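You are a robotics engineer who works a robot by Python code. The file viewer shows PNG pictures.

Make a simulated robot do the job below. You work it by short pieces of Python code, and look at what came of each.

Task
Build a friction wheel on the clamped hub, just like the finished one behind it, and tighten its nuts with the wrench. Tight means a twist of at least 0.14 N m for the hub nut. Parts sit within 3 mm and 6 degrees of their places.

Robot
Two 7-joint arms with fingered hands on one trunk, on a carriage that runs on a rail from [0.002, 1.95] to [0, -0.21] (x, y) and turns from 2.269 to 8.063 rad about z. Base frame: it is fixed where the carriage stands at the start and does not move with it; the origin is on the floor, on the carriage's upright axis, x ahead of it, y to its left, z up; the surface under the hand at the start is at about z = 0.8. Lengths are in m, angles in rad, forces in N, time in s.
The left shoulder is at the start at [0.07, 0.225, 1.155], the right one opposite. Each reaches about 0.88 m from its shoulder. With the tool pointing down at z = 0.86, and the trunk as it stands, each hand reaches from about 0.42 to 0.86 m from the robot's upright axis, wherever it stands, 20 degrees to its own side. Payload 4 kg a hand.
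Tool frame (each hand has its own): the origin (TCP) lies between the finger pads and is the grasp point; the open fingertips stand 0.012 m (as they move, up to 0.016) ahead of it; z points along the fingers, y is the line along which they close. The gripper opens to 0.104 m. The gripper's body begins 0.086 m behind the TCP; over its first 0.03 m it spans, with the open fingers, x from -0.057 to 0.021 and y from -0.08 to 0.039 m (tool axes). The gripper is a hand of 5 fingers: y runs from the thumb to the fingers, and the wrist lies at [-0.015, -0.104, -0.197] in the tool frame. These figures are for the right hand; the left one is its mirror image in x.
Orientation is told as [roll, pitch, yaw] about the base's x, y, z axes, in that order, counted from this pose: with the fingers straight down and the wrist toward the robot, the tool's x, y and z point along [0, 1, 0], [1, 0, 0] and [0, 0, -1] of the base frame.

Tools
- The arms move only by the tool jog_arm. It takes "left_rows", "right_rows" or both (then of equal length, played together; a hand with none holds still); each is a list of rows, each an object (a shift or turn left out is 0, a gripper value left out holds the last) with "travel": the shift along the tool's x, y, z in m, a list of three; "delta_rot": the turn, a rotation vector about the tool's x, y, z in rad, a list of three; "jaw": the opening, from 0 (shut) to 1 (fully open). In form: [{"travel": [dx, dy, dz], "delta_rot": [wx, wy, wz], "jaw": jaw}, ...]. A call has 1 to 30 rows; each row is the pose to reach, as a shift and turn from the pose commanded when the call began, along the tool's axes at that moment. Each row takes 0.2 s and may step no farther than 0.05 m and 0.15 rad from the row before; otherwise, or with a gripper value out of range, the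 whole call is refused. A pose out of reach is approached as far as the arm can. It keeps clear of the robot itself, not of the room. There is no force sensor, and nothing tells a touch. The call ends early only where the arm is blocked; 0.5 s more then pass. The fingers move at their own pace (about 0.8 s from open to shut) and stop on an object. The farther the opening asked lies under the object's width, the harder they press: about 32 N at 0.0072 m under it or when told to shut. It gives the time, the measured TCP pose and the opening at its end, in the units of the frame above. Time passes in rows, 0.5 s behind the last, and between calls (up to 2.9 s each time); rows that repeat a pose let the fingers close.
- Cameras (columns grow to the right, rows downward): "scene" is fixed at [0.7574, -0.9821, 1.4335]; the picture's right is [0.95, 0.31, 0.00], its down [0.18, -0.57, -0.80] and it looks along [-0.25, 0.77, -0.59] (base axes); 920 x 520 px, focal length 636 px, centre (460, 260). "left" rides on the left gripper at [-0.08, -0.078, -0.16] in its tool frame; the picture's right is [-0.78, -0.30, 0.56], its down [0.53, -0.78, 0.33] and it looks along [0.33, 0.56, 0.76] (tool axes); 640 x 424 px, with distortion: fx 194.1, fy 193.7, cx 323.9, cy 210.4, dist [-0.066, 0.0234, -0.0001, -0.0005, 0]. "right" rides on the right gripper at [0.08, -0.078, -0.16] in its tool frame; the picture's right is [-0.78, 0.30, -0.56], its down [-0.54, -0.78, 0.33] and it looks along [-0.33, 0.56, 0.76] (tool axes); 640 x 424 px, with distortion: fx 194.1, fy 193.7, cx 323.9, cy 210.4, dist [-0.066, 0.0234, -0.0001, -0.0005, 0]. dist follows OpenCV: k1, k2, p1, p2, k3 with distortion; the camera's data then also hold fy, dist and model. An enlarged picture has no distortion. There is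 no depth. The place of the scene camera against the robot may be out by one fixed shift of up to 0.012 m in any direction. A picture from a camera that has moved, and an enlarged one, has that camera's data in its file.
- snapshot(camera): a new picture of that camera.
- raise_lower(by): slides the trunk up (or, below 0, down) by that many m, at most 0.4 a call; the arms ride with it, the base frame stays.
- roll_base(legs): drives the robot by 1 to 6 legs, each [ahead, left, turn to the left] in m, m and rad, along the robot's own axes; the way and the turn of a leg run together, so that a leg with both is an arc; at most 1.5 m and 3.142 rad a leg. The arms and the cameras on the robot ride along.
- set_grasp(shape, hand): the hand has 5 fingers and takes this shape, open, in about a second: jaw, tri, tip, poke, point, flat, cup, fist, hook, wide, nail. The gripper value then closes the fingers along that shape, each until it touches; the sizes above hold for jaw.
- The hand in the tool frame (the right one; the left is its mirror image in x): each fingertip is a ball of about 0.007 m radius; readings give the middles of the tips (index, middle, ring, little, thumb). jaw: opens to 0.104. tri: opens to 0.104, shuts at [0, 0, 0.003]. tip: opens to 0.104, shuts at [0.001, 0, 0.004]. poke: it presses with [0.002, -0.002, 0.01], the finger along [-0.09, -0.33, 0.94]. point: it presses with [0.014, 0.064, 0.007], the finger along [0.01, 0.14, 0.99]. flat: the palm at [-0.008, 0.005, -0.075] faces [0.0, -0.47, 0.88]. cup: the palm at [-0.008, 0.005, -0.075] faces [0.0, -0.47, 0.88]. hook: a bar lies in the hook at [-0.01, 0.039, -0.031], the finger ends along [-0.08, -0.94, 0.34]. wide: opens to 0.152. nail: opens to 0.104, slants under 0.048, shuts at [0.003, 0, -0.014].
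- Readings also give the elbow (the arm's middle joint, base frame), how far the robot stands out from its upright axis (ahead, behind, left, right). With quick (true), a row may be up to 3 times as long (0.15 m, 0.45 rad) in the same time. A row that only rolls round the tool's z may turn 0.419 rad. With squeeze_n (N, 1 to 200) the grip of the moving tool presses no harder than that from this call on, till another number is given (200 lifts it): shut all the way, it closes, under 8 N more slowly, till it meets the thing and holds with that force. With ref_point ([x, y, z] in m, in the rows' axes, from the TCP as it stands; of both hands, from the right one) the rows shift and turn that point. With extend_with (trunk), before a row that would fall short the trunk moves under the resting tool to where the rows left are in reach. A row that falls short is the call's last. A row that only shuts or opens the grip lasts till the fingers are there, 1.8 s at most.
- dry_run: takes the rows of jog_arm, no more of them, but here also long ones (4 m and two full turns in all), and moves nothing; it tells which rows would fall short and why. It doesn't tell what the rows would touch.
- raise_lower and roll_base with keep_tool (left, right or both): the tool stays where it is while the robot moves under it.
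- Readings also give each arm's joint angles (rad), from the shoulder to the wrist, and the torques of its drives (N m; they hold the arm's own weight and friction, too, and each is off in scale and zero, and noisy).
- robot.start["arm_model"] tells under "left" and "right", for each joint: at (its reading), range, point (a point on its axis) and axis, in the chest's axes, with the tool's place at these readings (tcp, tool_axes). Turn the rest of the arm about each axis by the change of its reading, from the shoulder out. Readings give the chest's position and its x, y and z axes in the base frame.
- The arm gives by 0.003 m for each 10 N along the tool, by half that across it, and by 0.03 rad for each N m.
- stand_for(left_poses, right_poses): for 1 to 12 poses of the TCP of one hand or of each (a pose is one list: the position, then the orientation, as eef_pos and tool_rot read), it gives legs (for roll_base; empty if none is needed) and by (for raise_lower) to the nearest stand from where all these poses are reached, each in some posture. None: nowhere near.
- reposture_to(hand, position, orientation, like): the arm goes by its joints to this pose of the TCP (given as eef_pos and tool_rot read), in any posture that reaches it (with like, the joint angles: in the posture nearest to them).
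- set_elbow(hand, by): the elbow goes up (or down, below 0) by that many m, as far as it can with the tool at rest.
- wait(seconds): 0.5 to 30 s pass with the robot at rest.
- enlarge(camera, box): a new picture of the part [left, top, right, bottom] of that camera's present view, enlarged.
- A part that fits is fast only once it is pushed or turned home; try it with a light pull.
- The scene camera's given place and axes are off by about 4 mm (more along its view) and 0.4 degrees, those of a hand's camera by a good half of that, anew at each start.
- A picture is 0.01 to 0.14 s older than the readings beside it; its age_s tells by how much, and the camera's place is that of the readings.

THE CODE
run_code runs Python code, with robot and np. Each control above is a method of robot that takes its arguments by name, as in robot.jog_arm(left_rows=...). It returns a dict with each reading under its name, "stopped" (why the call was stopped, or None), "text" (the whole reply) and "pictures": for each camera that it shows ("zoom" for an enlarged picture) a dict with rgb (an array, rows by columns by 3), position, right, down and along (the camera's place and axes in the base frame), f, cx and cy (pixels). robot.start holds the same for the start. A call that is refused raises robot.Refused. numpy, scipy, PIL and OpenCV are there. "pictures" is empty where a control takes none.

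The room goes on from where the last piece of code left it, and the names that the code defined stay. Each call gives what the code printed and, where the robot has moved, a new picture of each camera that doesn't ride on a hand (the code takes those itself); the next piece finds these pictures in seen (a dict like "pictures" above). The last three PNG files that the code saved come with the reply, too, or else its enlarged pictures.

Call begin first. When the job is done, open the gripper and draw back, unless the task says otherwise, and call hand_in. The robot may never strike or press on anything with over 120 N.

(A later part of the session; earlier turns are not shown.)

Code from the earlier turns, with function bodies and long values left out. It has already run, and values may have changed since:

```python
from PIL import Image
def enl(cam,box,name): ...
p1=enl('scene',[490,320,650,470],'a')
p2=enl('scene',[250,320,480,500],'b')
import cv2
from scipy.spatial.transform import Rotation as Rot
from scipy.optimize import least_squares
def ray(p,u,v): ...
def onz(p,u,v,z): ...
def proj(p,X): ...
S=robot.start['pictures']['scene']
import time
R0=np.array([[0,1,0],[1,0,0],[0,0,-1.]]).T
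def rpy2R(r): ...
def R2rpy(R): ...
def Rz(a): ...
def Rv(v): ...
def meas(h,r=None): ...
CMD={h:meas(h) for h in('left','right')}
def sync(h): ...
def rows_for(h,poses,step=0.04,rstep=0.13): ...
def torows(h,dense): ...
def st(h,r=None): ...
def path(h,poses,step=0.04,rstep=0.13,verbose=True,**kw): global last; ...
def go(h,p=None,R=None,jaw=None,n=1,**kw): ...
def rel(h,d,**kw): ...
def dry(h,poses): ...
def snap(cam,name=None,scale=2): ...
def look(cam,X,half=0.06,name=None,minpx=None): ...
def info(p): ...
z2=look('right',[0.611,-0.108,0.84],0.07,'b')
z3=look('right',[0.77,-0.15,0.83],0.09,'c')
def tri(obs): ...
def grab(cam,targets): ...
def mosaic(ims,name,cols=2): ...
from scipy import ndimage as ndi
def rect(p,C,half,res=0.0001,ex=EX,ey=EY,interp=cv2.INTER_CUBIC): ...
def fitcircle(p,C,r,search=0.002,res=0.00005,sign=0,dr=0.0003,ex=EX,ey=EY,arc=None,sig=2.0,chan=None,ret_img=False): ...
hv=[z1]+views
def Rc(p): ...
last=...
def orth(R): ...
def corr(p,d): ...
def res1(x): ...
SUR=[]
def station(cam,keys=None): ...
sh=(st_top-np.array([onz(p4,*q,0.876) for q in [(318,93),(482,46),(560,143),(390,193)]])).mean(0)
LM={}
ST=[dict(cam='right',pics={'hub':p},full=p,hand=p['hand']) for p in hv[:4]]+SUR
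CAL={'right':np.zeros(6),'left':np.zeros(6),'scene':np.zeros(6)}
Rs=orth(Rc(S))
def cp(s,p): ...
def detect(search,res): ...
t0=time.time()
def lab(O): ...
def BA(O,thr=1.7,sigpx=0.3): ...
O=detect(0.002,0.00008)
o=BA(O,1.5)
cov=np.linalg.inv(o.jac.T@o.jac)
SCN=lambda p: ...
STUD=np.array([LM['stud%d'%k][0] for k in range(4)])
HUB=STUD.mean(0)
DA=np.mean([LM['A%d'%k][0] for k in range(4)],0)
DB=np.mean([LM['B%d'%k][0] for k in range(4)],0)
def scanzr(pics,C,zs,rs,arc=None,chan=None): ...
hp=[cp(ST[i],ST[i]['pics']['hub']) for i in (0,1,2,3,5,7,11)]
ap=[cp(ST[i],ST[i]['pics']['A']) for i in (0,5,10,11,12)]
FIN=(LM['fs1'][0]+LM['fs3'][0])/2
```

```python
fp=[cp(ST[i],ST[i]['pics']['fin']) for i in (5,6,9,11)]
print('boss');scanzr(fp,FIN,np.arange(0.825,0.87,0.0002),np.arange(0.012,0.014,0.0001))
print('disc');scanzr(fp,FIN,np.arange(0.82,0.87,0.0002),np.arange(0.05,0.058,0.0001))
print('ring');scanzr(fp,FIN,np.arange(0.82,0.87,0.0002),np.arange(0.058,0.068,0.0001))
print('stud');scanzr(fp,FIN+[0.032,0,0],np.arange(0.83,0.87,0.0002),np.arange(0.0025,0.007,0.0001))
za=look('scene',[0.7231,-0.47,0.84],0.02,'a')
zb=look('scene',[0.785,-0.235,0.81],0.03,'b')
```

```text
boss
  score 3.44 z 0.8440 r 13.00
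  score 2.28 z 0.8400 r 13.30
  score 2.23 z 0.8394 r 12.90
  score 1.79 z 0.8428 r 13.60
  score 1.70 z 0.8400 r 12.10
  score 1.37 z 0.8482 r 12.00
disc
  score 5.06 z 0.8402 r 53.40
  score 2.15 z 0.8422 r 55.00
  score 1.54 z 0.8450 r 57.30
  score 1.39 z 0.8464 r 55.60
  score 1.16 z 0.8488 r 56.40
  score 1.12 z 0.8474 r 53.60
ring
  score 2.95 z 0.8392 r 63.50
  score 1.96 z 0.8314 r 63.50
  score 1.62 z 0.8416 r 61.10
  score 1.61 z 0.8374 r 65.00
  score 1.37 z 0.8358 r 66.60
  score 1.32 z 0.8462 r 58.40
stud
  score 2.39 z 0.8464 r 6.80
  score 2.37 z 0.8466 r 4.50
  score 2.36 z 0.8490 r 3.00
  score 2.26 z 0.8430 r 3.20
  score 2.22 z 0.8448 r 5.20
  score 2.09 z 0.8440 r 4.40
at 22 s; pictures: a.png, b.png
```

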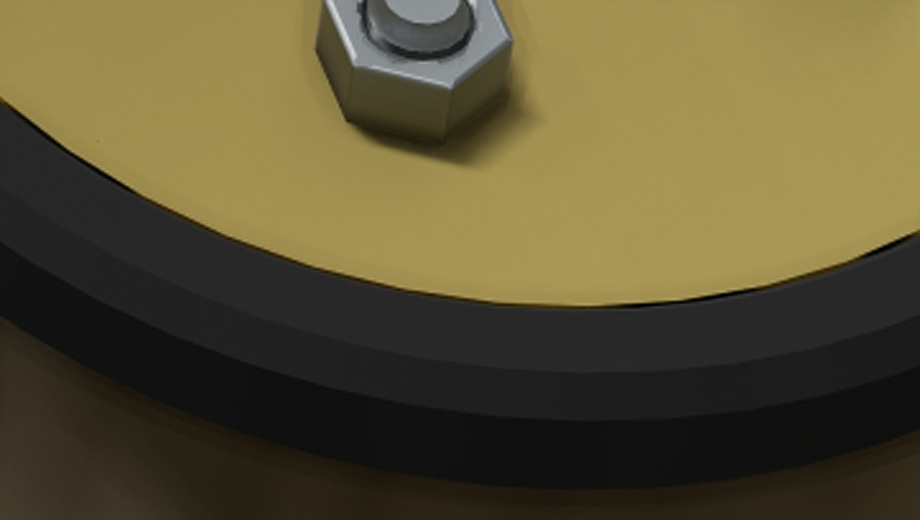

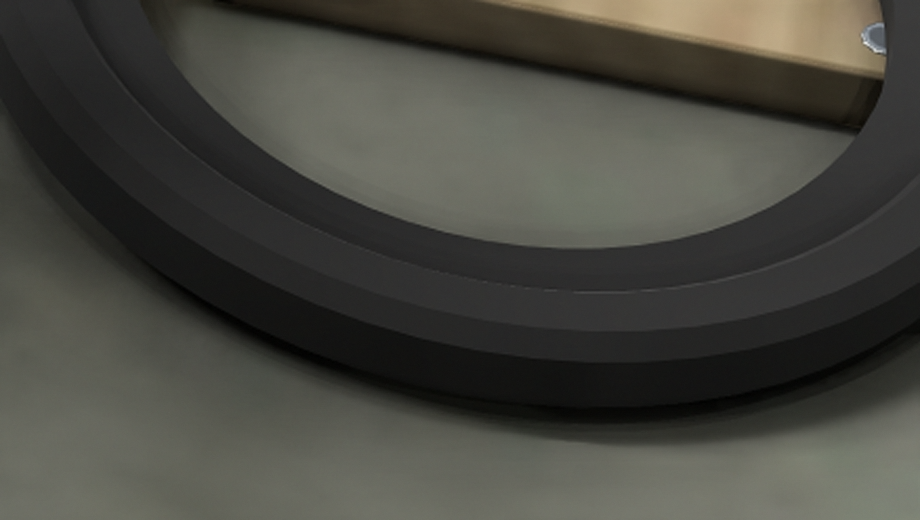

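```python
AM=robot.start['arm_model']
def fk(h,q,chest=None,elbow=False):
    m=AM[h];R=np.eye(3);t=np.zeros(3);el=None
    for i in range(7):
        a=np.array(m['axis'][i]);a=a/np.linalg.norm(a);p=np.array(m['point'][i])
        if i==3: el=R@p+t
        Ri=Rv(a*(q[i]-m['at'][i]));t=t+R@(p-Ri@p);R=R@Ri
    P=R@np.array(m['tcp'])+t;RR=R@np.array(m['tool_axes']).T
    if chest is None: chest=(np.array(last['chest position']),np.array(last['chest axes']).T)
    if elbow: return chest[0]+chest[1]@el
    return chest[0]+chest[1]@P,chest[1]@RR
print(fk('right',last['right_joint angles']),meas('right'))
def ik(h,p,R,q0,chest=None,wmid=0.02,wq=0.0):
    lo,hi=np.array(AM[h]['range']).T;mid=(lo+hi)/2;hr=(hi-lo)/2
    def f(q):
        P,RR=fk(h,q,chest)
        return np.r_[(P-p)*10,Rot.from_matrix(RR@R.T).as_rotvec()*2,wmid*((q-mid)/hr)**3,wq*(q-q0)]
    o=least_squares(f,np.clip(q0,lo+1e-3,hi-1e-3),bounds=(lo,hi),xtol=1e-5,ftol=1e-6)
    return o.x,np.linalg.norm(o.fun[:6]),np.min(np.minimum(o.x-lo,hi-o.x))
for cz in (1.155,1.3,1.42):
  for by in (0,-0.2):
    ch=(np.array([0,by,cz]),np.eye(3))
    print('chest z',cz,'y',by)
    for yaw in (-1.2,-0.6,0,0.8,1.6,2.4,3.0):
        q,e,m=ik('right',np.array([0.488,-0.311,0.87]),Rz(yaw)@R0,np.array([0.2,0.8,0.2,1.7,1.2,-0.8,0.5-yaw]),ch)
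        print('  ',yaw,np.round(q,2),'err %.3f margin %.2f'%(e,m),np.round(fk('right',q,ch,True),2))
```

```text
(array([ 0.6388, -0.2008,  0.9631]), array([[-0.5653,  0.8249, -0.0001],
       [ 0.8249,  0.5653,  0.0047],
       [ 0.0039,  0.0026, -1.    ]])) (array([ 0.6398, -0.2004,  0.9626]), array([[-0.5655,  0.8248, -0.0009],
       [ 0.8248,  0.5655,  0.003 ],
       [ 0.003 ,  0.001 , -1.    ]]))
chest z 1.155 y 0
   -1.2 [ 1.59  0.94 -1.88  2.05  0.98 -1.76  2.34] err 0.000 margin 0.25 [ 0.29 -0.49  1.15]
   -0.6 [ 1.22  1.16 -1.48  2.19  0.68 -1.53  1.69] err 0.000 margin 0.32 [ 0.22 -0.53  1.1 ]
   0 [ 0.84  1.31 -1.05  2.18  0.79 -1.1   0.98] err 0.000 margin 0.33 [ 0.15 -0.55  1.09]
   0.8 [ 0.63  1.29 -0.75  1.95  1.51 -0.93 -0.31] err 0.000 margin 0.57 [ 0.14 -0.55  1.08]
   1.6 [ 0.96  1.14 -1.03  1.62  1.94 -1.34 -1.26] err 0.000 margin 0.67 [ 0.21 -0.53  1.07]
   2.4 [ 1.38  0.95 -1.55  1.39  2.08 -1.68 -1.97] err 0.000 margin 0.33 [ 0.28 -0.49  1.12]
   3.0 [ 1.56  0.81 -1.82  1.36  2.03 -1.82 -2.45] err 0.000 margin 0.19 [ 0.32 -0.46  1.15]
chest z 1.155 y -0.2
   -1.2 [ 1.78  0.28 -2.08  1.85  1.39 -1.68  2.75] err 0.000 margin 0.25 [ 0.4  -0.5   1.21]
   -0.6 [ 1.64  0.49 -1.93  2.07  0.95 -1.66  2.25] err 0.000 margin 0.35 [ 0.38 -0.57  1.17]
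   0 [ 1.32  0.74 -1.6   2.18  0.66 -1.45  1.51] err 0.000 margin 0.33 [ 0.33 -0.64  1.09]
   0.8 [ 1.04  0.89 -1.22  2.08  1.02 -1.05  0.38] err 0.000 margin 0.43 [ 0.27 -0.68  1.04]
   1.6 [ 1.08  0.8  -1.19  1.79  1.68 -1.17 -0.76] err 0.000 margin 0.73 [ 0.3  -0.66  1.04]
   2.4 [ 1.32  0.6  -1.45  1.47  2.02 -1.51 -1.57] err 0.000 margin 0.49 [ 0.35 -0.6   1.09]
   3.0 [ 1.49  0.43 -1.7   1.34  2.09 -1.72 -2.09] err 0.000 margin 0.29 [ 0.39 -0.55  1.13]
chest z 1.3 y 0
   -1.2 [ 0.94  0.86 -1.49  1.83  0.56 -1.71  2.26] err 0.000 margin 0.30 [ 0.26 -0.47  1.16]
   -0.6 [ 0.53  0.98 -1.05  1.96  0.28 -1.39  1.6 ] err 0.000 margin 0.55 [ 0.18 -0.5   1.13]
   0 [ 0.37  1.1  -0.87  1.95  0.45 -0.91  0.97] err 0.000 margin 0.56 [ 0.14 -0.52  1.15]
   0.8 [ 0.32  1.07 -0.67  1.73  1.34 -0.78 -0.49] err 0.000 margin 0.78 [ 0.14 -0.52  1.14]
   1.6 [ 0.64  0.96 -0.88  1.41  1.77 -1.24 -1.47] err 0.000 margin 0.77 [ 0.2  -0.49  1.14]
   2.4 [ 1.05  0.81 -1.41  1.16  1.89 -1.56 -2.14] err 0.000 margin 0.45 [ 0.29 -0.46  1.18]
   3.0 [ 1.21  0.69 -1.69  1.13  1.82 -1.69 -2.58] err 0.000 margin 0.32 [ 0.33 -0.43  1.2 ]
chest z 1.3 y -0.2
   -1.2 [ 0.22 -0.18 -0.45  1.64 -0.75 -1.89  1.42] err 0.000 margin 0.12 [ 0.16 -0.36  0.98]
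   -0.6 [ 0.16  0.05 -0.56  1.85 -0.46 -1.66  1.05] err 0.000 margin 0.34 [ 0.14 -0.43  0.97]
   0 [ 0.61  0.64 -1.18  1.95  0.2  -1.35  1.21] err 0.000 margin 0.56 [ 0.24 -0.61  1.07]
   0.8 [ 0.59  0.75 -1.04  1.86  0.77 -0.9   0.17] err 0.000 margin 0.65 [ 0.22 -0.64  1.09]
   1.6 [ 0.76  0.68 -1.1   1.57  1.5  -1.07 -0.99] err 0.000 margin 0.94 [ 0.27 -0.63  1.11]
   2.4 [ 1.04  0.5  -1.4   1.25  1.81 -1.43 -1.77] err 0.000 margin 0.58 [ 0.34 -0.57  1.15]
   3.0 [ 1.19  0.33 -1.65  1.1   1.85 -1.63 -2.26] err 0.000 margin 0.38 [ 0.37 -0.52  1.18]
chest z 1.42 y 0
   -1.2 [ 0.1   0.18 -0.22  1.51 -0.44 -1.47  1.44] err 0.000 margin 0.54 [ 0.12 -0.28  1.09]
   -0.6 [ 0.05  0.53 -0.46  1.64 -0.1  -1.16  1.2 ] err 0.000 margin 0.85 [ 0.1  -0.39  1.12]
   0 [ 0.2   0.86 -0.8   1.63  0.26 -0.71  0.89] err 0.000 margin 0.89 [ 0.13 -0.47  1.2 ]
   0.8 [ 0.18  0.78 -0.53  1.41  1.29 -0.75 -0.82] err 0.000 margin 1.11 [ 0.13 -0.46  1.18]
   1.6 [ 0.52  0.72 -0.77  1.04  1.64 -1.21 -1.73] err 0.000 margin 0.80 [ 0.21 -0.44  1.2 ]
   2.4 [ 0.85  0.56 -1.26  0.71  1.72 -1.52 -2.4 ] err 0.000 margin 0.49 [ 0.3  -0.39  1.23]
   3.0 [ 0.96  0.46 -1.53  0.66  1.63 -1.61 -2.82] err 0.000 margin 0.19 [ 0.33 -0.36  1.24]
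chest z 1.42 y -0.2
   -1.2 [ 0.26 -0.03 -0.63  1.31 -0.5  -1.69  1.79] err 0.000 margin 0.31 [ 0.17 -0.4   1.1 ]
   -0.6 [ 0.21  0.19 -0.77  1.53 -0.36 -1.41  1.4 ] err 0.000 margin 0.59 [ 0.15 -0.47  1.09]
   0 [ 0.29  0.45 -0.94  1.63 -0.05 -1.06  1.04] err 0.000 margin 0.85 [ 0.17 -0.56  1.12]
   0.8 [ 0.38  0.58 -0.94  1.54  0.71 -0.71 -0.08] err 0.000 margin 0.97 [ 0.19 -0.6   1.15]
   1.6 [ 0.58  0.5  -1.    1.24  1.43 -1.01 -1.28] err 0.000 margin 0.90 [ 0.25 -0.57  1.17]
   2.4 [ 0.85  0.31 -1.3   0.84  1.66 -1.39 -2.03] err 0.000 margin 0.62 [ 0.32 -0.51  1.21]
   3.0 [ 0.96  0.12 -1.52  0.61  1.62 -1.59 -2.53] err 0.000 margin 0.42 [ 0.35 -0.44  1.23]
at 22 s; pictures: none, as the robot has not moved
```

```python
S2=snap('scene');q=SCN(S2);qr=cp(ST[10],ST[10]['full'])
print('post base',onz(q,642,207,0.805))
def after(r):
    global last
    last=r
    if r['stopped']: print('STOP',r['stopped'])
    for h in('left','right'): sync(h)
after(robot.raise_lower(by=0.13)); st('left');st('right')
go('left',[0.45,0.30,1.2],R0)
ch=(np.array(last['chest position']),np.eye(3))
qq,e,m=ik('right',np.array([0.55,-0.33,1.02]),Rz(0.3)@R0,np.array([0.4,1.0,-0.8,1.8,0.8,-0.8,0.3]),ch);print(qq,e,m)
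after(robot.reposture_to(hand='right',position=[0.55,-0.33,1.02],orientation=[0,0,0.3],like=[float(x) for x in qq])); st('right')
after(robot.set_grasp(shape='wide',hand='right'))
print(last['right_opening'],last['right_fingertips'])
for j in (0.9,0.835,0.77,0.70,0.65):
    go('right',jaw=j,verbose=False); print(j,last['right_opening'],last['right_fingertips'])
    if j==0.70: za=look('scene',[0.55,-0.33,1.06],0.08,'a'); snap('right','b')
for P in ([0.759,-0.117,0.835],[0.785,-0.2,0.815],[0.619,-0.116,0.835]):
    for yaw in (0,0.785):
        print(P,yaw,ik('right',np.array(P),Rz(yaw)@R0,qq,ch))
```

```text
post base [0.7783 0.0735 0.805 ]
left t 23.7 p [ 0.5561 -0.0533  1.2029] rpy [0. 0. 0.] open 0.1037 err mm [0. 0. 0.] er [0. 0. 0.] q [1.333, 0.031, -0.934, 1.649, 0.616, -2.002, 1.086] 
right t 23.7 p [ 0.6413 -0.2022  1.0908] rpy [ 0.008 -0.001  0.602] open 0.1038 err mm [0. 0. 0.] er [0. 0. 0.] q [-0.958, 2.525, 0.609, 1.574, 2.199, -0.421, -0.084] 
left t 26.4 p [0.4483 0.3016 1.1999] rpy [0.    0.002 0.   ] open 0.104 err mm [-1.7  1.6 -0.1] er [0.    0.002 0.   ] q [1.412, 1.344, -0.951, 2.281, 1.337, -1.548, 0.887] 
[ 0.942   1.2401 -1.0109  1.9038  1.1555 -0.9819  0.3706] 1.779717336672436e-05 0.6094272805844967
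right t 30.6 p [ 0.5491 -0.3296  1.0194] rpy [-0.004  0.002  0.301] open 0.1038 err mm [0. 0. 0.] er [0. 0. 0.] q [0.93, 1.232, -0.993, 1.897, 1.15, -0.991, 0.365] 
0.1506 [[0.006, 0.0819, -0.0131], [-0.0112, 0.0817, -0.0121], [-0.0284, 0.0825, -0.0155], [-0.0443, 0.074, -0.0326], [-0.0009, -0.0827, -0.0146]]
0.9 0.1369 [[0.006, 0.0749, -0.0082], [-0.0114, 0.0751, -0.0057], [-0.0269, 0.0754, -0.0097], [-0.0437, 0.0699, -0.0289], [0.0001, -0.0757, -0.0084]]
0.835 0.1265 [[0.0055, 0.0699, -0.004], [-0.0109, 0.0709, -0.0029], [-0.0265, 0.0709, -0.0073], [-0.043, 0.0677, -0.0276], [-0.0005, -0.0708, -0.0047]]
0.77 0.1184 [[0.0056, 0.0649, -0.0006], [-0.0112, 0.0659, -0.0004], [-0.0274, 0.0655, -0.0032], [-0.0429, 0.063, -0.0234], [0.0005, -0.065, -0.0017]]
0.7 0.1074 [[0.0057, 0.0603, 0.0016], [-0.0106, 0.0612, 0.0037], [-0.0276, 0.0616, -0.0002], [-0.043, 0.0573, -0.0196], [0.0007, -0.061, 0.0009]]
0.65 0.0951 [[0.006, 0.0497, 0.0063], [-0.0115, 0.0561, 0.0038], [-0.0268, 0.0574, 0.0014], [-0.0428, 0.0554, -0.0179], [-0.0002, -0.049, 0.004]]
[0.759, -0.117, 0.835] 0 (array([ 1.0567,  0.1389, -1.1936,  0.6322,  0.6412, -0.774 ,  0.6673]), np.float64(0.00010994322938098158), np.float64(0.5403089991964511))
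[0.759, -0.117, 0.835] 0.785 (array([ 1.1483,  0.0096, -0.8644,  0.1284,  1.3992, -0.7677, -1.0087]), np.float64(0.07659747115821952), np.float64(0.09348581379737547))
[0.785, -0.2, 0.815] 0 (array([ 1.1176,  0.04  , -0.9821,  0.1378,  0.8555, -0.5448,  0.1462]), np.float64(0.029847569143170296), np.float64(0.10286989733853594))
[0.785, -0.2, 0.815] 0.785 (array([ 1.1334,  0.1252, -1.0593,  0.1228,  1.7097, -0.715 , -1.1732]), np.float64(0.32923492821771316), np.float64(0.08786162749607214))
[0.619, -0.116, 0.835] 0 (array([ 0.7845,  0.4748, -1.1468,  1.4742,  0.3549, -1.1164,  1.0142]), np.float64(2.4158404086343974e-05), np.float64(0.8762013778621591))
[0.619, -0.116, 0.835] 0.785 (array([ 0.7806,  0.5213, -1.0238,  1.3315,  1.0167, -0.8485, -0.1819]), np.float64(6.88422962764184e-06), np.float64(0.9226835515234704))
at 37 s; pictures: scene, a.png, b.png
```

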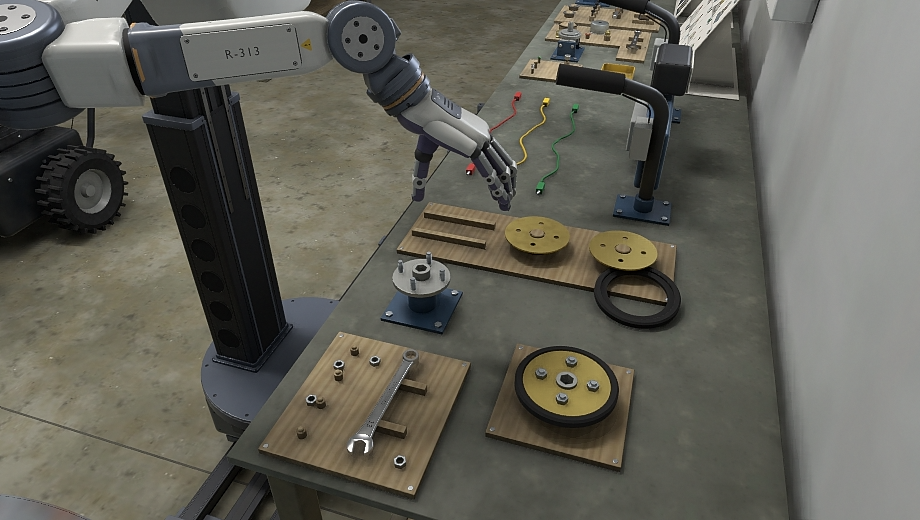

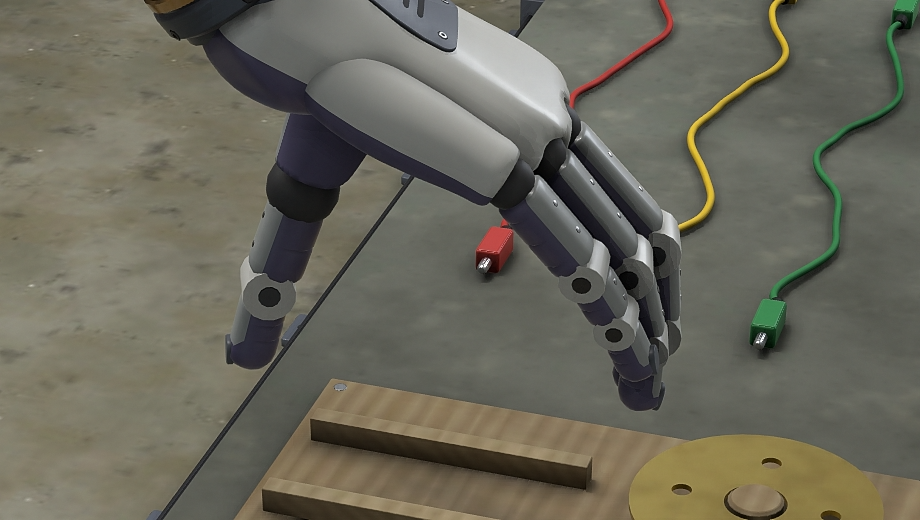

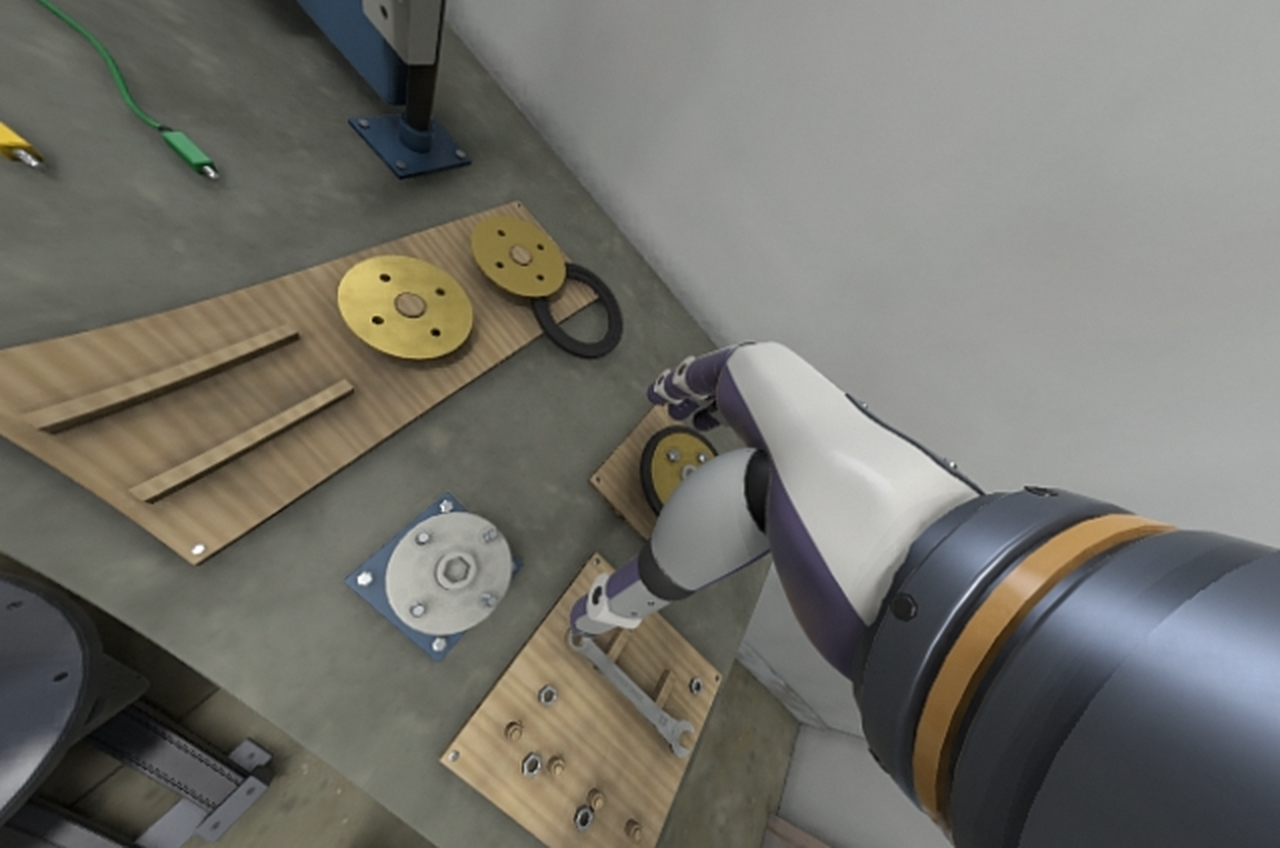

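```python
after(robot.raise_lower(by=-0.11,keep_tool='both')); st('right'); print(last['chest position'])
YB=0.5;RB=Rz(YB)@R0
gB=DB-np.array([0,0,0.001])-RB@np.array([-0.003,0,0.0005])
print(gB)
print(dry('right',[(gB+[0,0,0.12],RB,None),(gB,RB,None)]))
path('right',[(gB+[0,0,0.12],RB,0.83),(gB+[0,0,0.04],RB,0.83,3)])
za=look('right',DB,0.08,'a');zb=look('scene',DB+[0,0,0.01],0.08,'b')
```

```text
right t 38.9 p [ 0.5501 -0.3298  1.0212] rpy [-0.002  0.001  0.301] open 0.0955 err mm [0. 0. 0.] er [0. 0. 0.] q [1.127, 1.22, -0.894, 1.908, 1.304, -1.25, 0.332] 
[0.0002, -0.0001, 1.172]
[ 0.7579 -0.114   0.8337]
every row is in reach
right fingertips at the last pose, as now bent (base frame): [[0.802, -0.083, 0.828], [0.813, -0.097, 0.829], [0.821, -0.11, 0.832], [0.827, -0.126, 0.851], [0.708, -0.141, 0.831]]
right t 41.5 p [ 0.7582 -0.1135  0.8731] rpy [ 0.004 -0.001  0.5  ] open 0.1266 err mm [ 0.3  0.5 -0.6] er [0.004 0.001 0.   ] q [1.218, 0.307, -1.101, 0.88, 1.103, -0.969, -0.021]
at 42 s; pictures: scene, a.png, b.png
```

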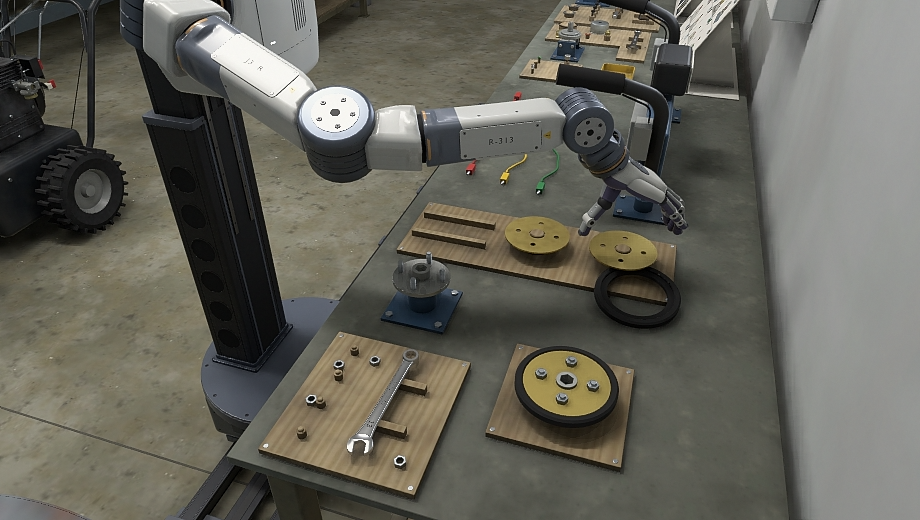

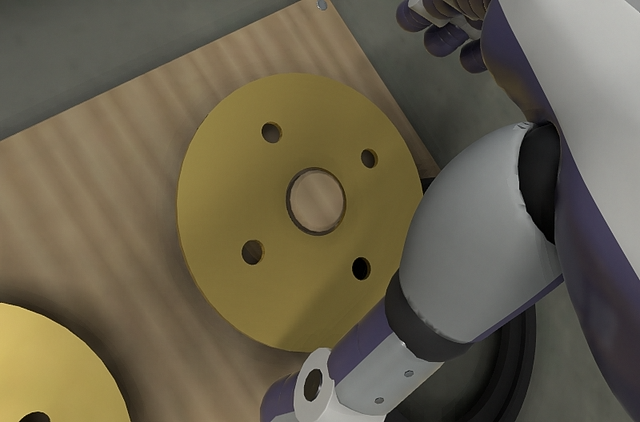

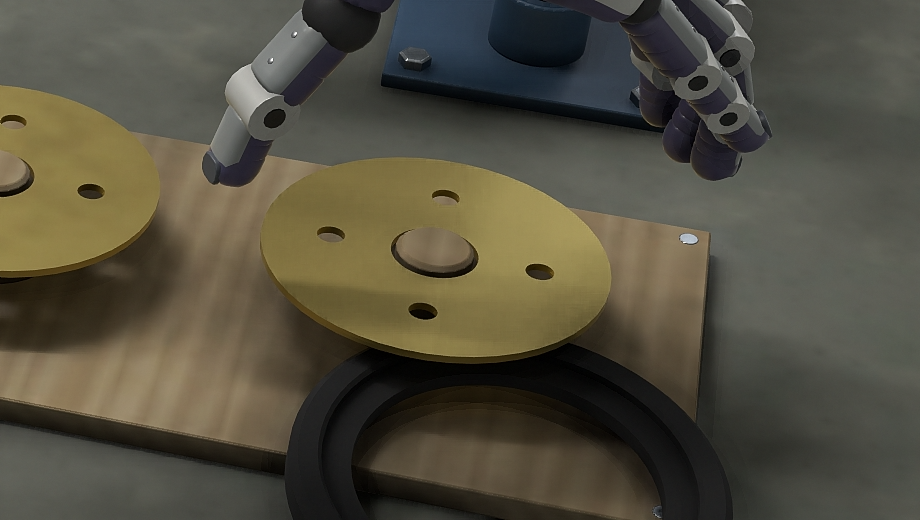

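```python
def C_(p): return corr(p,CAL[p['cam']])
def tips(h,r=None):
    r=r or last;t,R=meas(h,r);return t+np.array(r[h+'_fingertips'])@R.T
def overlay(q,pts=(),balls=(),circles=(),name=None,scale=1,lines=()):
    im=cv2.resize(q['rgb'],None,fx=scale,fy=scale,interpolation=cv2.INTER_CUBIC) if scale!=1 else q['rgb'].copy()
    im=np.ascontiguousarray(im)
    P=lambda X:(proj(q,X)*scale-0.5)
    for X in pts:
        u,v=P(X)[0];cv2.drawMarker(im,(int(round(u)),int(round(v))),(255,0,0),cv2.MARKER_CROSS,7,1)
    for X,r in balls:
        d=X-q['position'];d/=np.linalg.norm(d);a=np.cross(d,q['right']);a/=np.linalg.norm(a);b=np.cross(d,a)
        th=np.linspace(0,2*np.pi,24,endpoint=False)
        for u,v in P(X+r*(np.outer(np.cos(th),a)+np.outer(np.sin(th),b))): cv2.circle(im,(int(round(u)),int(round(v))),1,(0,255,0),-1)
    for c in circles:
        X,r=c[:2];R=c[2] if len(c)>2 else np.eye(3)
        th=np.linspace(0,2*np.pi,int(np.clip(r*3000,16,90)),endpoint=False)
        for u,v in P(X+r*(np.outer(np.cos(th),R[:,0])+np.outer(np.sin(th),R[:,1]))): cv2.circle(im,(int(round(u)),int(round(v))),1,(255,0,0),-1)
    for L in lines:
        cv2.polylines(im,[np.round(P(np.array(L))*16).astype(np.int32)],False,(0,255,255),1,cv2.LINE_AA,4)
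    if name: Image.fromarray(im).save(name+'.png')
    return im
T=tips('right')
overlay(C_(za),balls=[(t,0.007) for t in T],circles=[(DB,0.0535)],name='a',scale=2)
overlay(C_(zb),balls=[(t,0.007) for t in T],circles=[(DB,0.0535)],name='b');
```

```text
at 42 s; pictures: a.png, b.png
```

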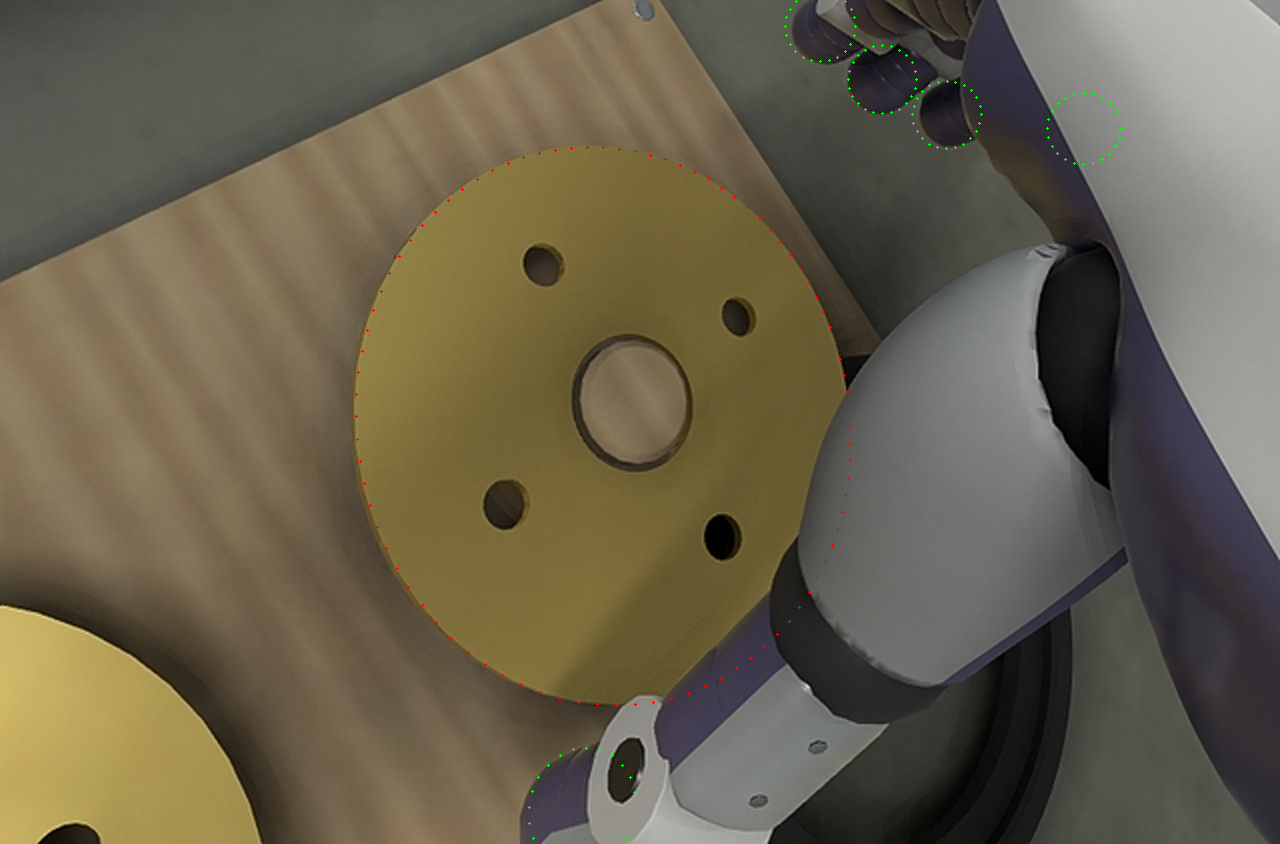

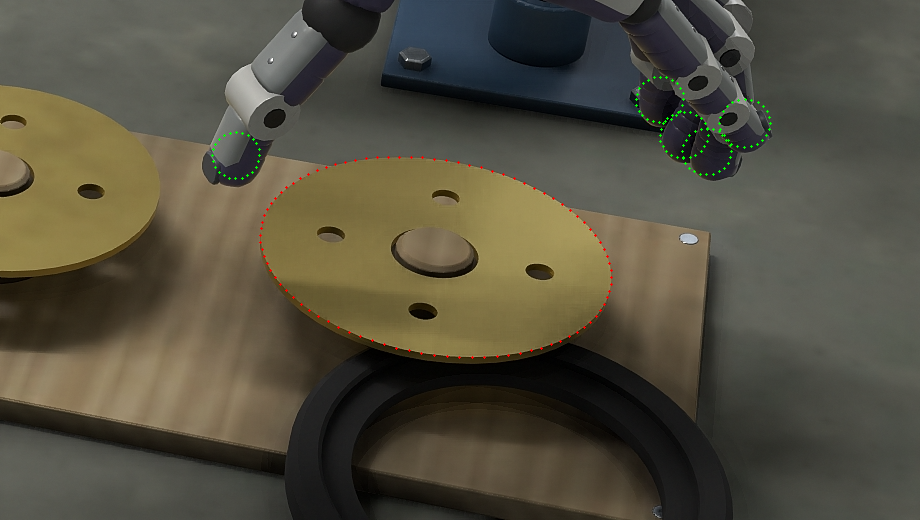

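```python
path('right',[(gB+[0,0,0.001],RB,0.83,4),(gB+[0,0,0.001],RB,0.76,2)])
za=look('right',DB,0.09);zb=look('scene',DB+[0,0,0.0],0.05)
T=tips('right');print(T,last['right_fingertips'])
overlay(C_(za),balls=[(t,0.007) for t in T],circles=[(DB,0.0535)],name='a',scale=2)
overlay(C_(zb),balls=[(t,0.007) for t in T],circles=[(DB,0.0535)],name='b');
```

```text
right t 43.6 p [ 0.7586 -0.1127  0.8348] rpy [ 0.003 -0.002  0.499] open 0.1162 err mm [0.7 1.3 0.1] er [ 0.004 -0.    -0.001] q [1.168, 0.281, -1.1, 0.822, 1.093, -0.904, -0.056] 
[[ 0.8125 -0.0767  0.835 ]
 [ 0.821  -0.0919  0.8351]
 [ 0.8291 -0.1045  0.8385]
 [ 0.8354 -0.1212  0.8572]
 [ 0.7015 -0.1438  0.8362]] [[0.0058, 0.0646, -0.0001], [-0.0116, 0.0648, -0.0002], [-0.0265, 0.0658, -0.0036], [-0.0441, 0.0634, -0.0224], [0.0, -0.065, -0.0015]]
at 44 s; pictures: scene, a.png, b.png
```

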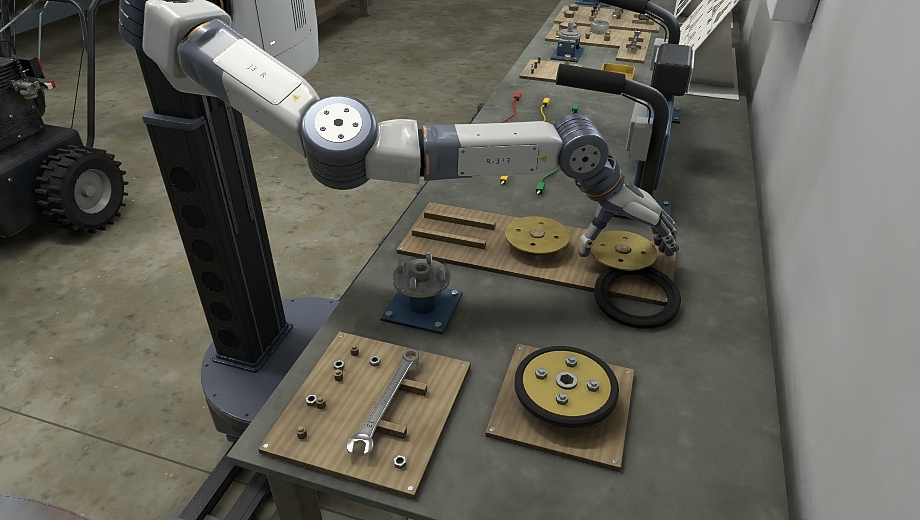

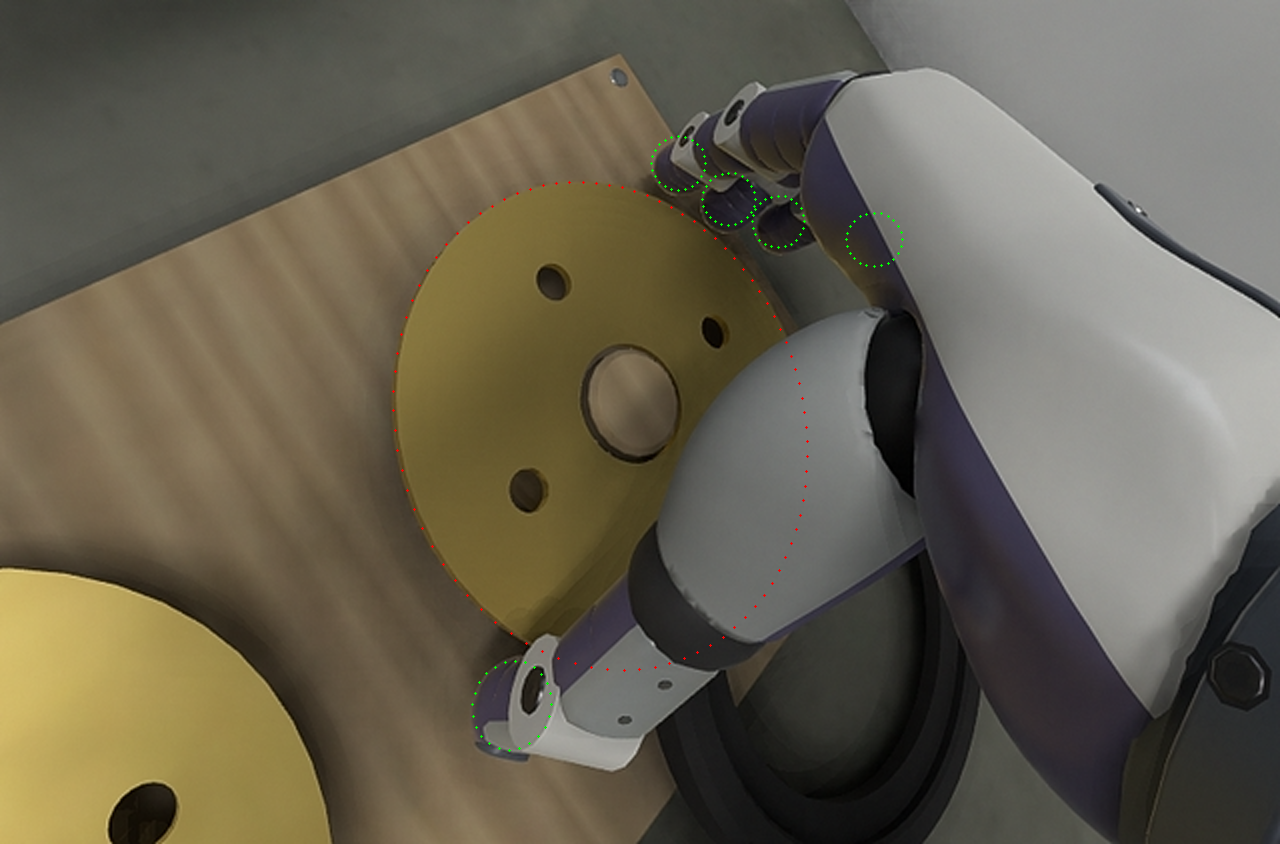

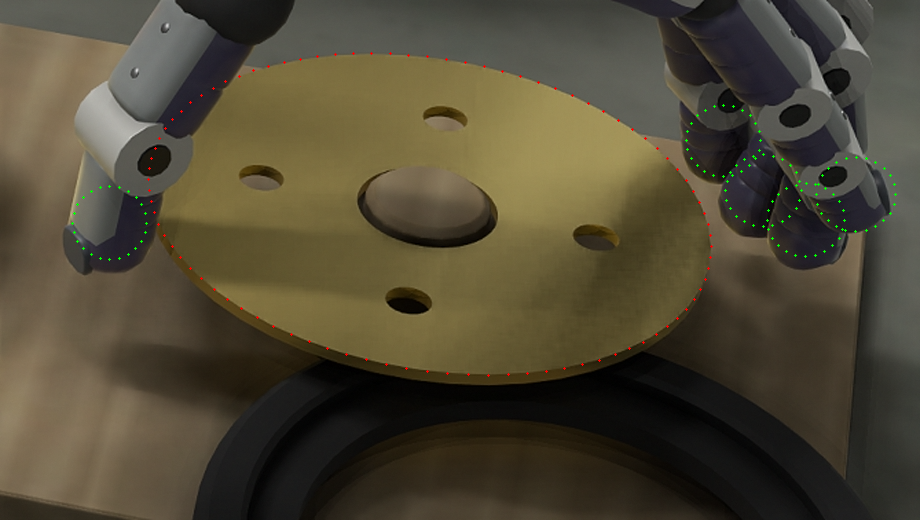

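```python
path('right',[(CMD['right'][0],RB,0.0,1)],squeeze_n=15)
print(last['right_fingertips'])
path('right',[(CMD['right'][0],RB,None,3)])
print(last['right_fingertips'])
zb=look('scene',DB+[0,0,0.0],0.05,'a')
rel('right',[0,0,0.008],n=3)
print(last['right_fingertips'])
za=look('right',DB+[0,0,0.008],0.08,'b');zb=look('scene',DB+[0,0,0.008],0.05,'c')
```

```text
right t 44.8 p [ 0.7583 -0.1128  0.8344] rpy [0.003 0.    0.499] open 0.0977 err mm [ 0.4  1.2 -0.3] er [ 0.003  0.001 -0.001] q [1.168, 0.281, -1.1, 0.822, 1.093, -0.904, -0.058] 
[[0.0057, 0.0585, 0.0021], [-0.0105, 0.0582, 0.0037], [-0.0276, 0.0538, 0.0006], [-0.0436, 0.0536, -0.0167], [0.0008, -0.0589, 0.0013]]
right t 45.5 p [ 0.7574 -0.1123  0.8359] rpy [0.005 0.    0.499] open 0.0989 err mm [-0.5  1.7  1.2] er [ 0.004  0.002 -0.001] q [1.169, 0.279, -1.1, 0.82, 1.094, -0.906, -0.058] 
[[0.0075, 0.0577, 0.0028], [-0.0116, 0.0555, 0.0042], [-0.0266, 0.0539, -0.0003], [-0.0429, 0.0496, -0.0162], [0.0013, -0.0585, 0.0016]]
right t 46.6 p [ 0.7581 -0.1133  0.8462] rpy [0.004 0.    0.499] open 0.0844 err mm [0.2 0.7 3.5] er [ 0.004  0.002 -0.001] q [1.18, 0.286, -1.096, 0.836, 1.091, -0.923, -0.049] 
[[0.006, 0.0448, 0.0056], [-0.0107, 0.0436, 0.0049], [-0.0272, 0.0505, 0.0008], [-0.0432, 0.0466, -0.0141], [-0.0001, -0.0332, 0.0056]]
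at 47 s; pictures: scene, a.png, b.png, c.png
```

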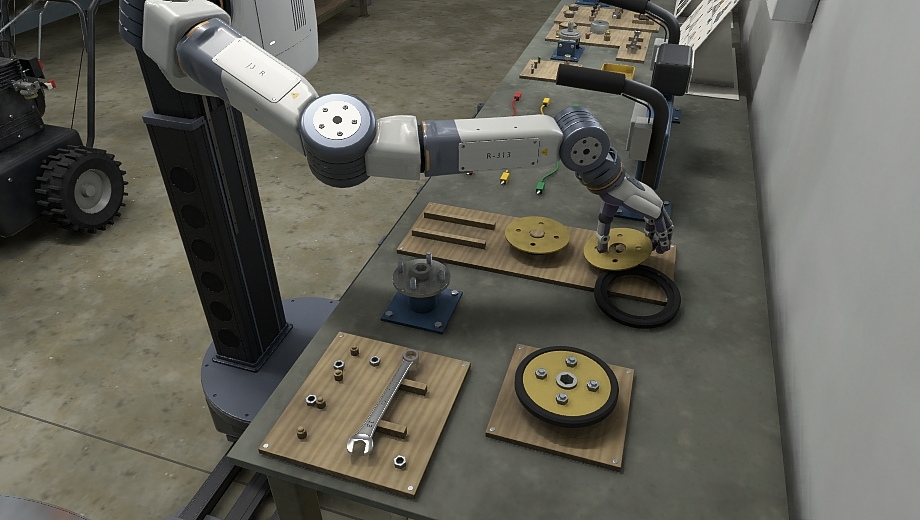

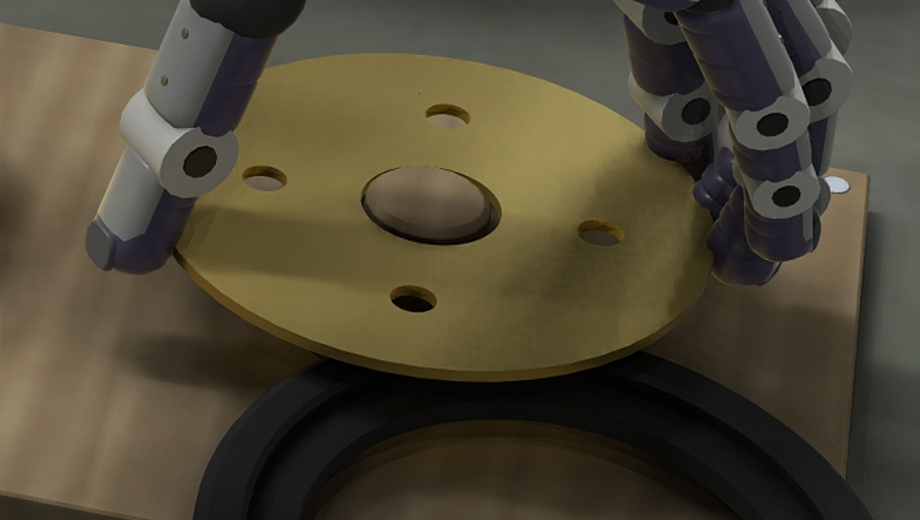

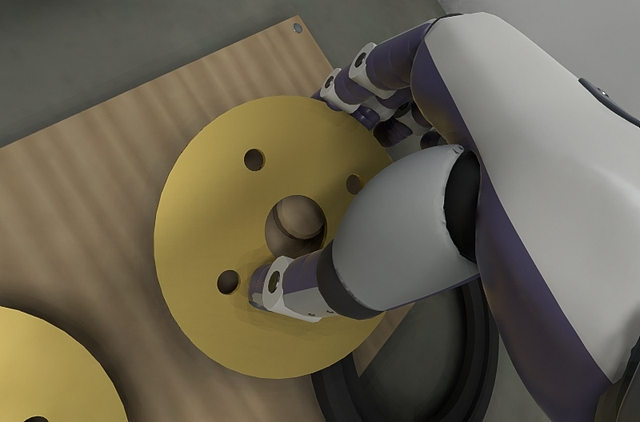

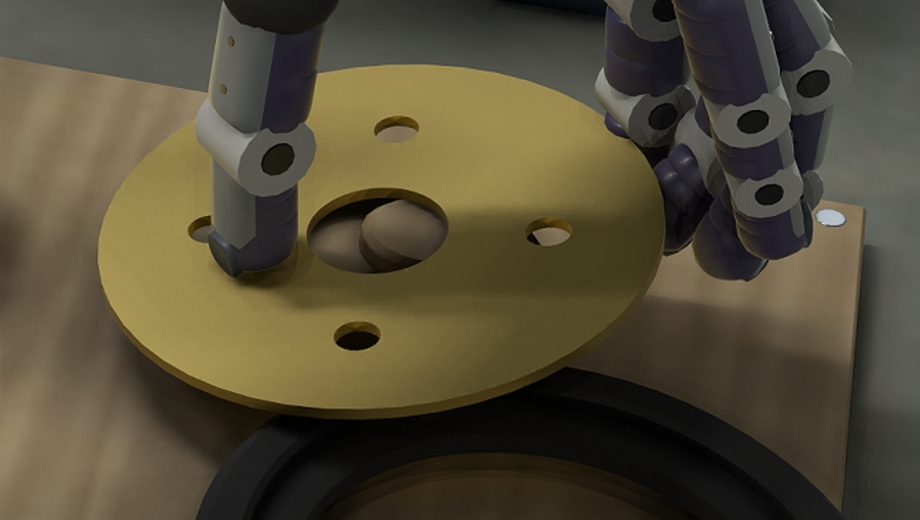

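```python
HOLES=np.array([[-.032,0,0],[0,.032,0],[.032,0,0],[0,-.032,0],[0,0,0]])
def pose_from_pts(obs,p0,R0_):
    def f(x):
        R=Rv(x[3:])@R0_;return np.concatenate([proj(q,p0+x[:3]+R@np.array(X))[0]-np.array(uv) for q,X,uv in obs])
    o=least_squares(f,np.zeros(6),x_scale=1e-3);return p0+o.x[:3],Rv(o.x[3:])@R0_,o.fun
qa,qb=C_(za),C_(zb)
pD,RD,e=pose_from_pts([(qa,HOLES[0],(228,282)),(qa,HOLES[1],(254,159)),(qb,HOLES[1],(397,129)),(qb,HOLES[2],(549,232)),(qb,HOLES[3],(357,336)),(qb,HOLES[4],(377,230))],DB,np.eye(3))
print(pD,pD-DB,Rot.from_matrix(RD).as_rotvec(),e)
T=tips('right');print('tips in disc frame',(T-[0,0,0.002]-pD)@RD)
cs=[(pD+RD@h,0.0043,RD) for h in HOLES[:4]]+[(pD,0.0134,RD),(pD,0.0535,RD),(DB+[0,0,0.001],0.0119)]
overlay(qa,circles=cs,name='a',scale=2);overlay(qb,circles=cs,name='b');
zl=look('left',DB,0.07,'c')
print(last['right_joint torques'])
```

```text
[ 0.7503 -0.121   0.8376] [-0.009  -0.0044  0.0034] [ 0.0893 -0.2132  0.0022] [ 2.454  -2.6821  1.7421 -2.0592 -1.5996  0.6429 -1.546  -0.1279  0.2078 -0.0157 -0.2673  0.4979]
tips in disc frame [[ 0.0432  0.0339 -0.0114]
 [ 0.0502  0.0187 -0.0109]
 [ 0.0648  0.0077 -0.0089]
 [ 0.0722 -0.0069  0.006 ]
 [-0.0206 -0.0079  0.0062]]
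[17.71, 0.61, 5.06, 1.95, 0.07, 0.36, -0.07]
at 47 s; pictures: a.png, b.png, c.png
```

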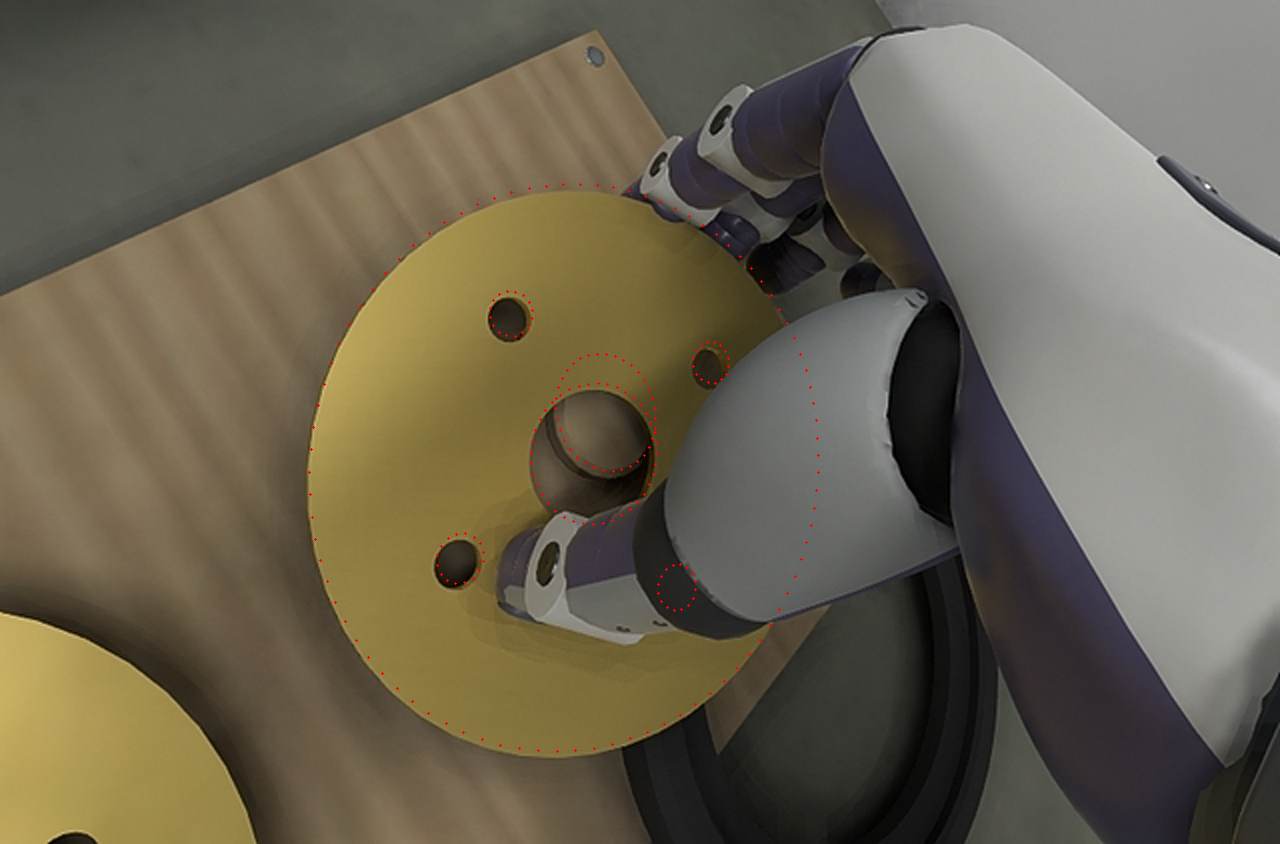

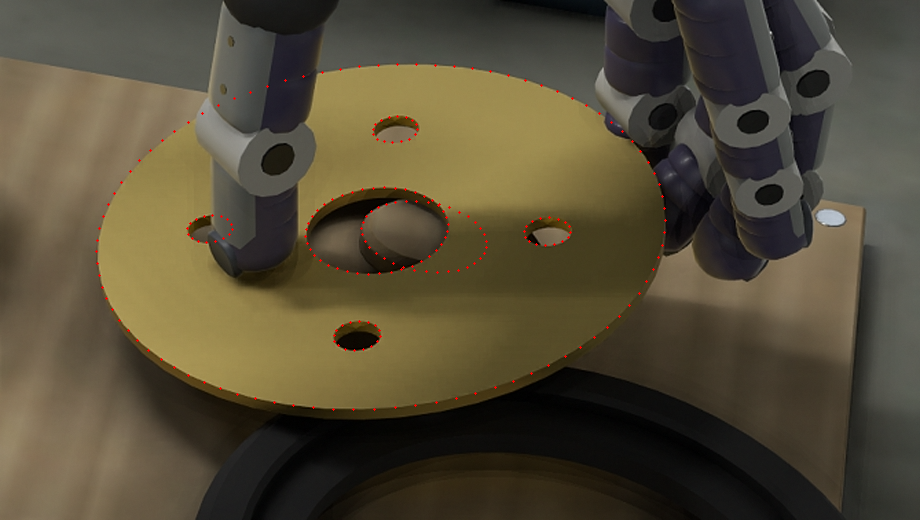

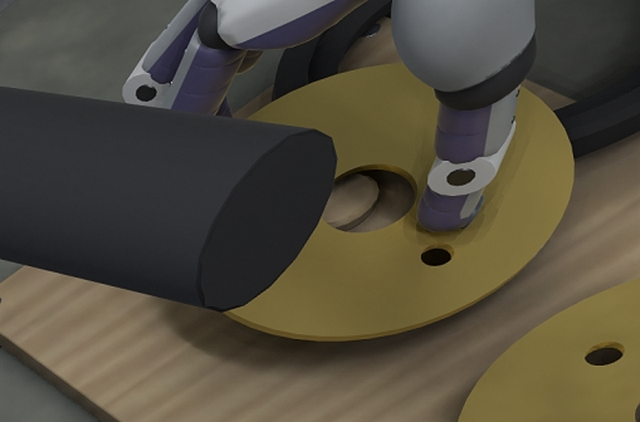

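```python
rel('right',[0.0085,0.0045,0.002],n=6,squeeze_n=5)
print(last['right_fingertips'])
za=look('right',DB+[0,0,0.004],0.08,'a');zb=look('scene',DB+[0,0,0.004],0.05,'b')
```

```text
right t 48.4 p [ 0.7652 -0.1098  0.8465] rpy [0.004 0.003 0.497] open 0.046 err mm [-1.2 -0.3  1.8] er [ 0.002  0.005 -0.003] q [1.197, 0.248, -1.089, 0.763, 1.105, -0.918, -0.086] 
[[0.0056, 0.0301, 0.0039], [-0.0107, 0.0272, 0.0037], [-0.0263, 0.0483, -0.0005], [-0.0428, 0.0282, -0.0115], [-0.0003, -0.0305, 0.0035]]
at 48 s; pictures: scene, a.png, b.png
```

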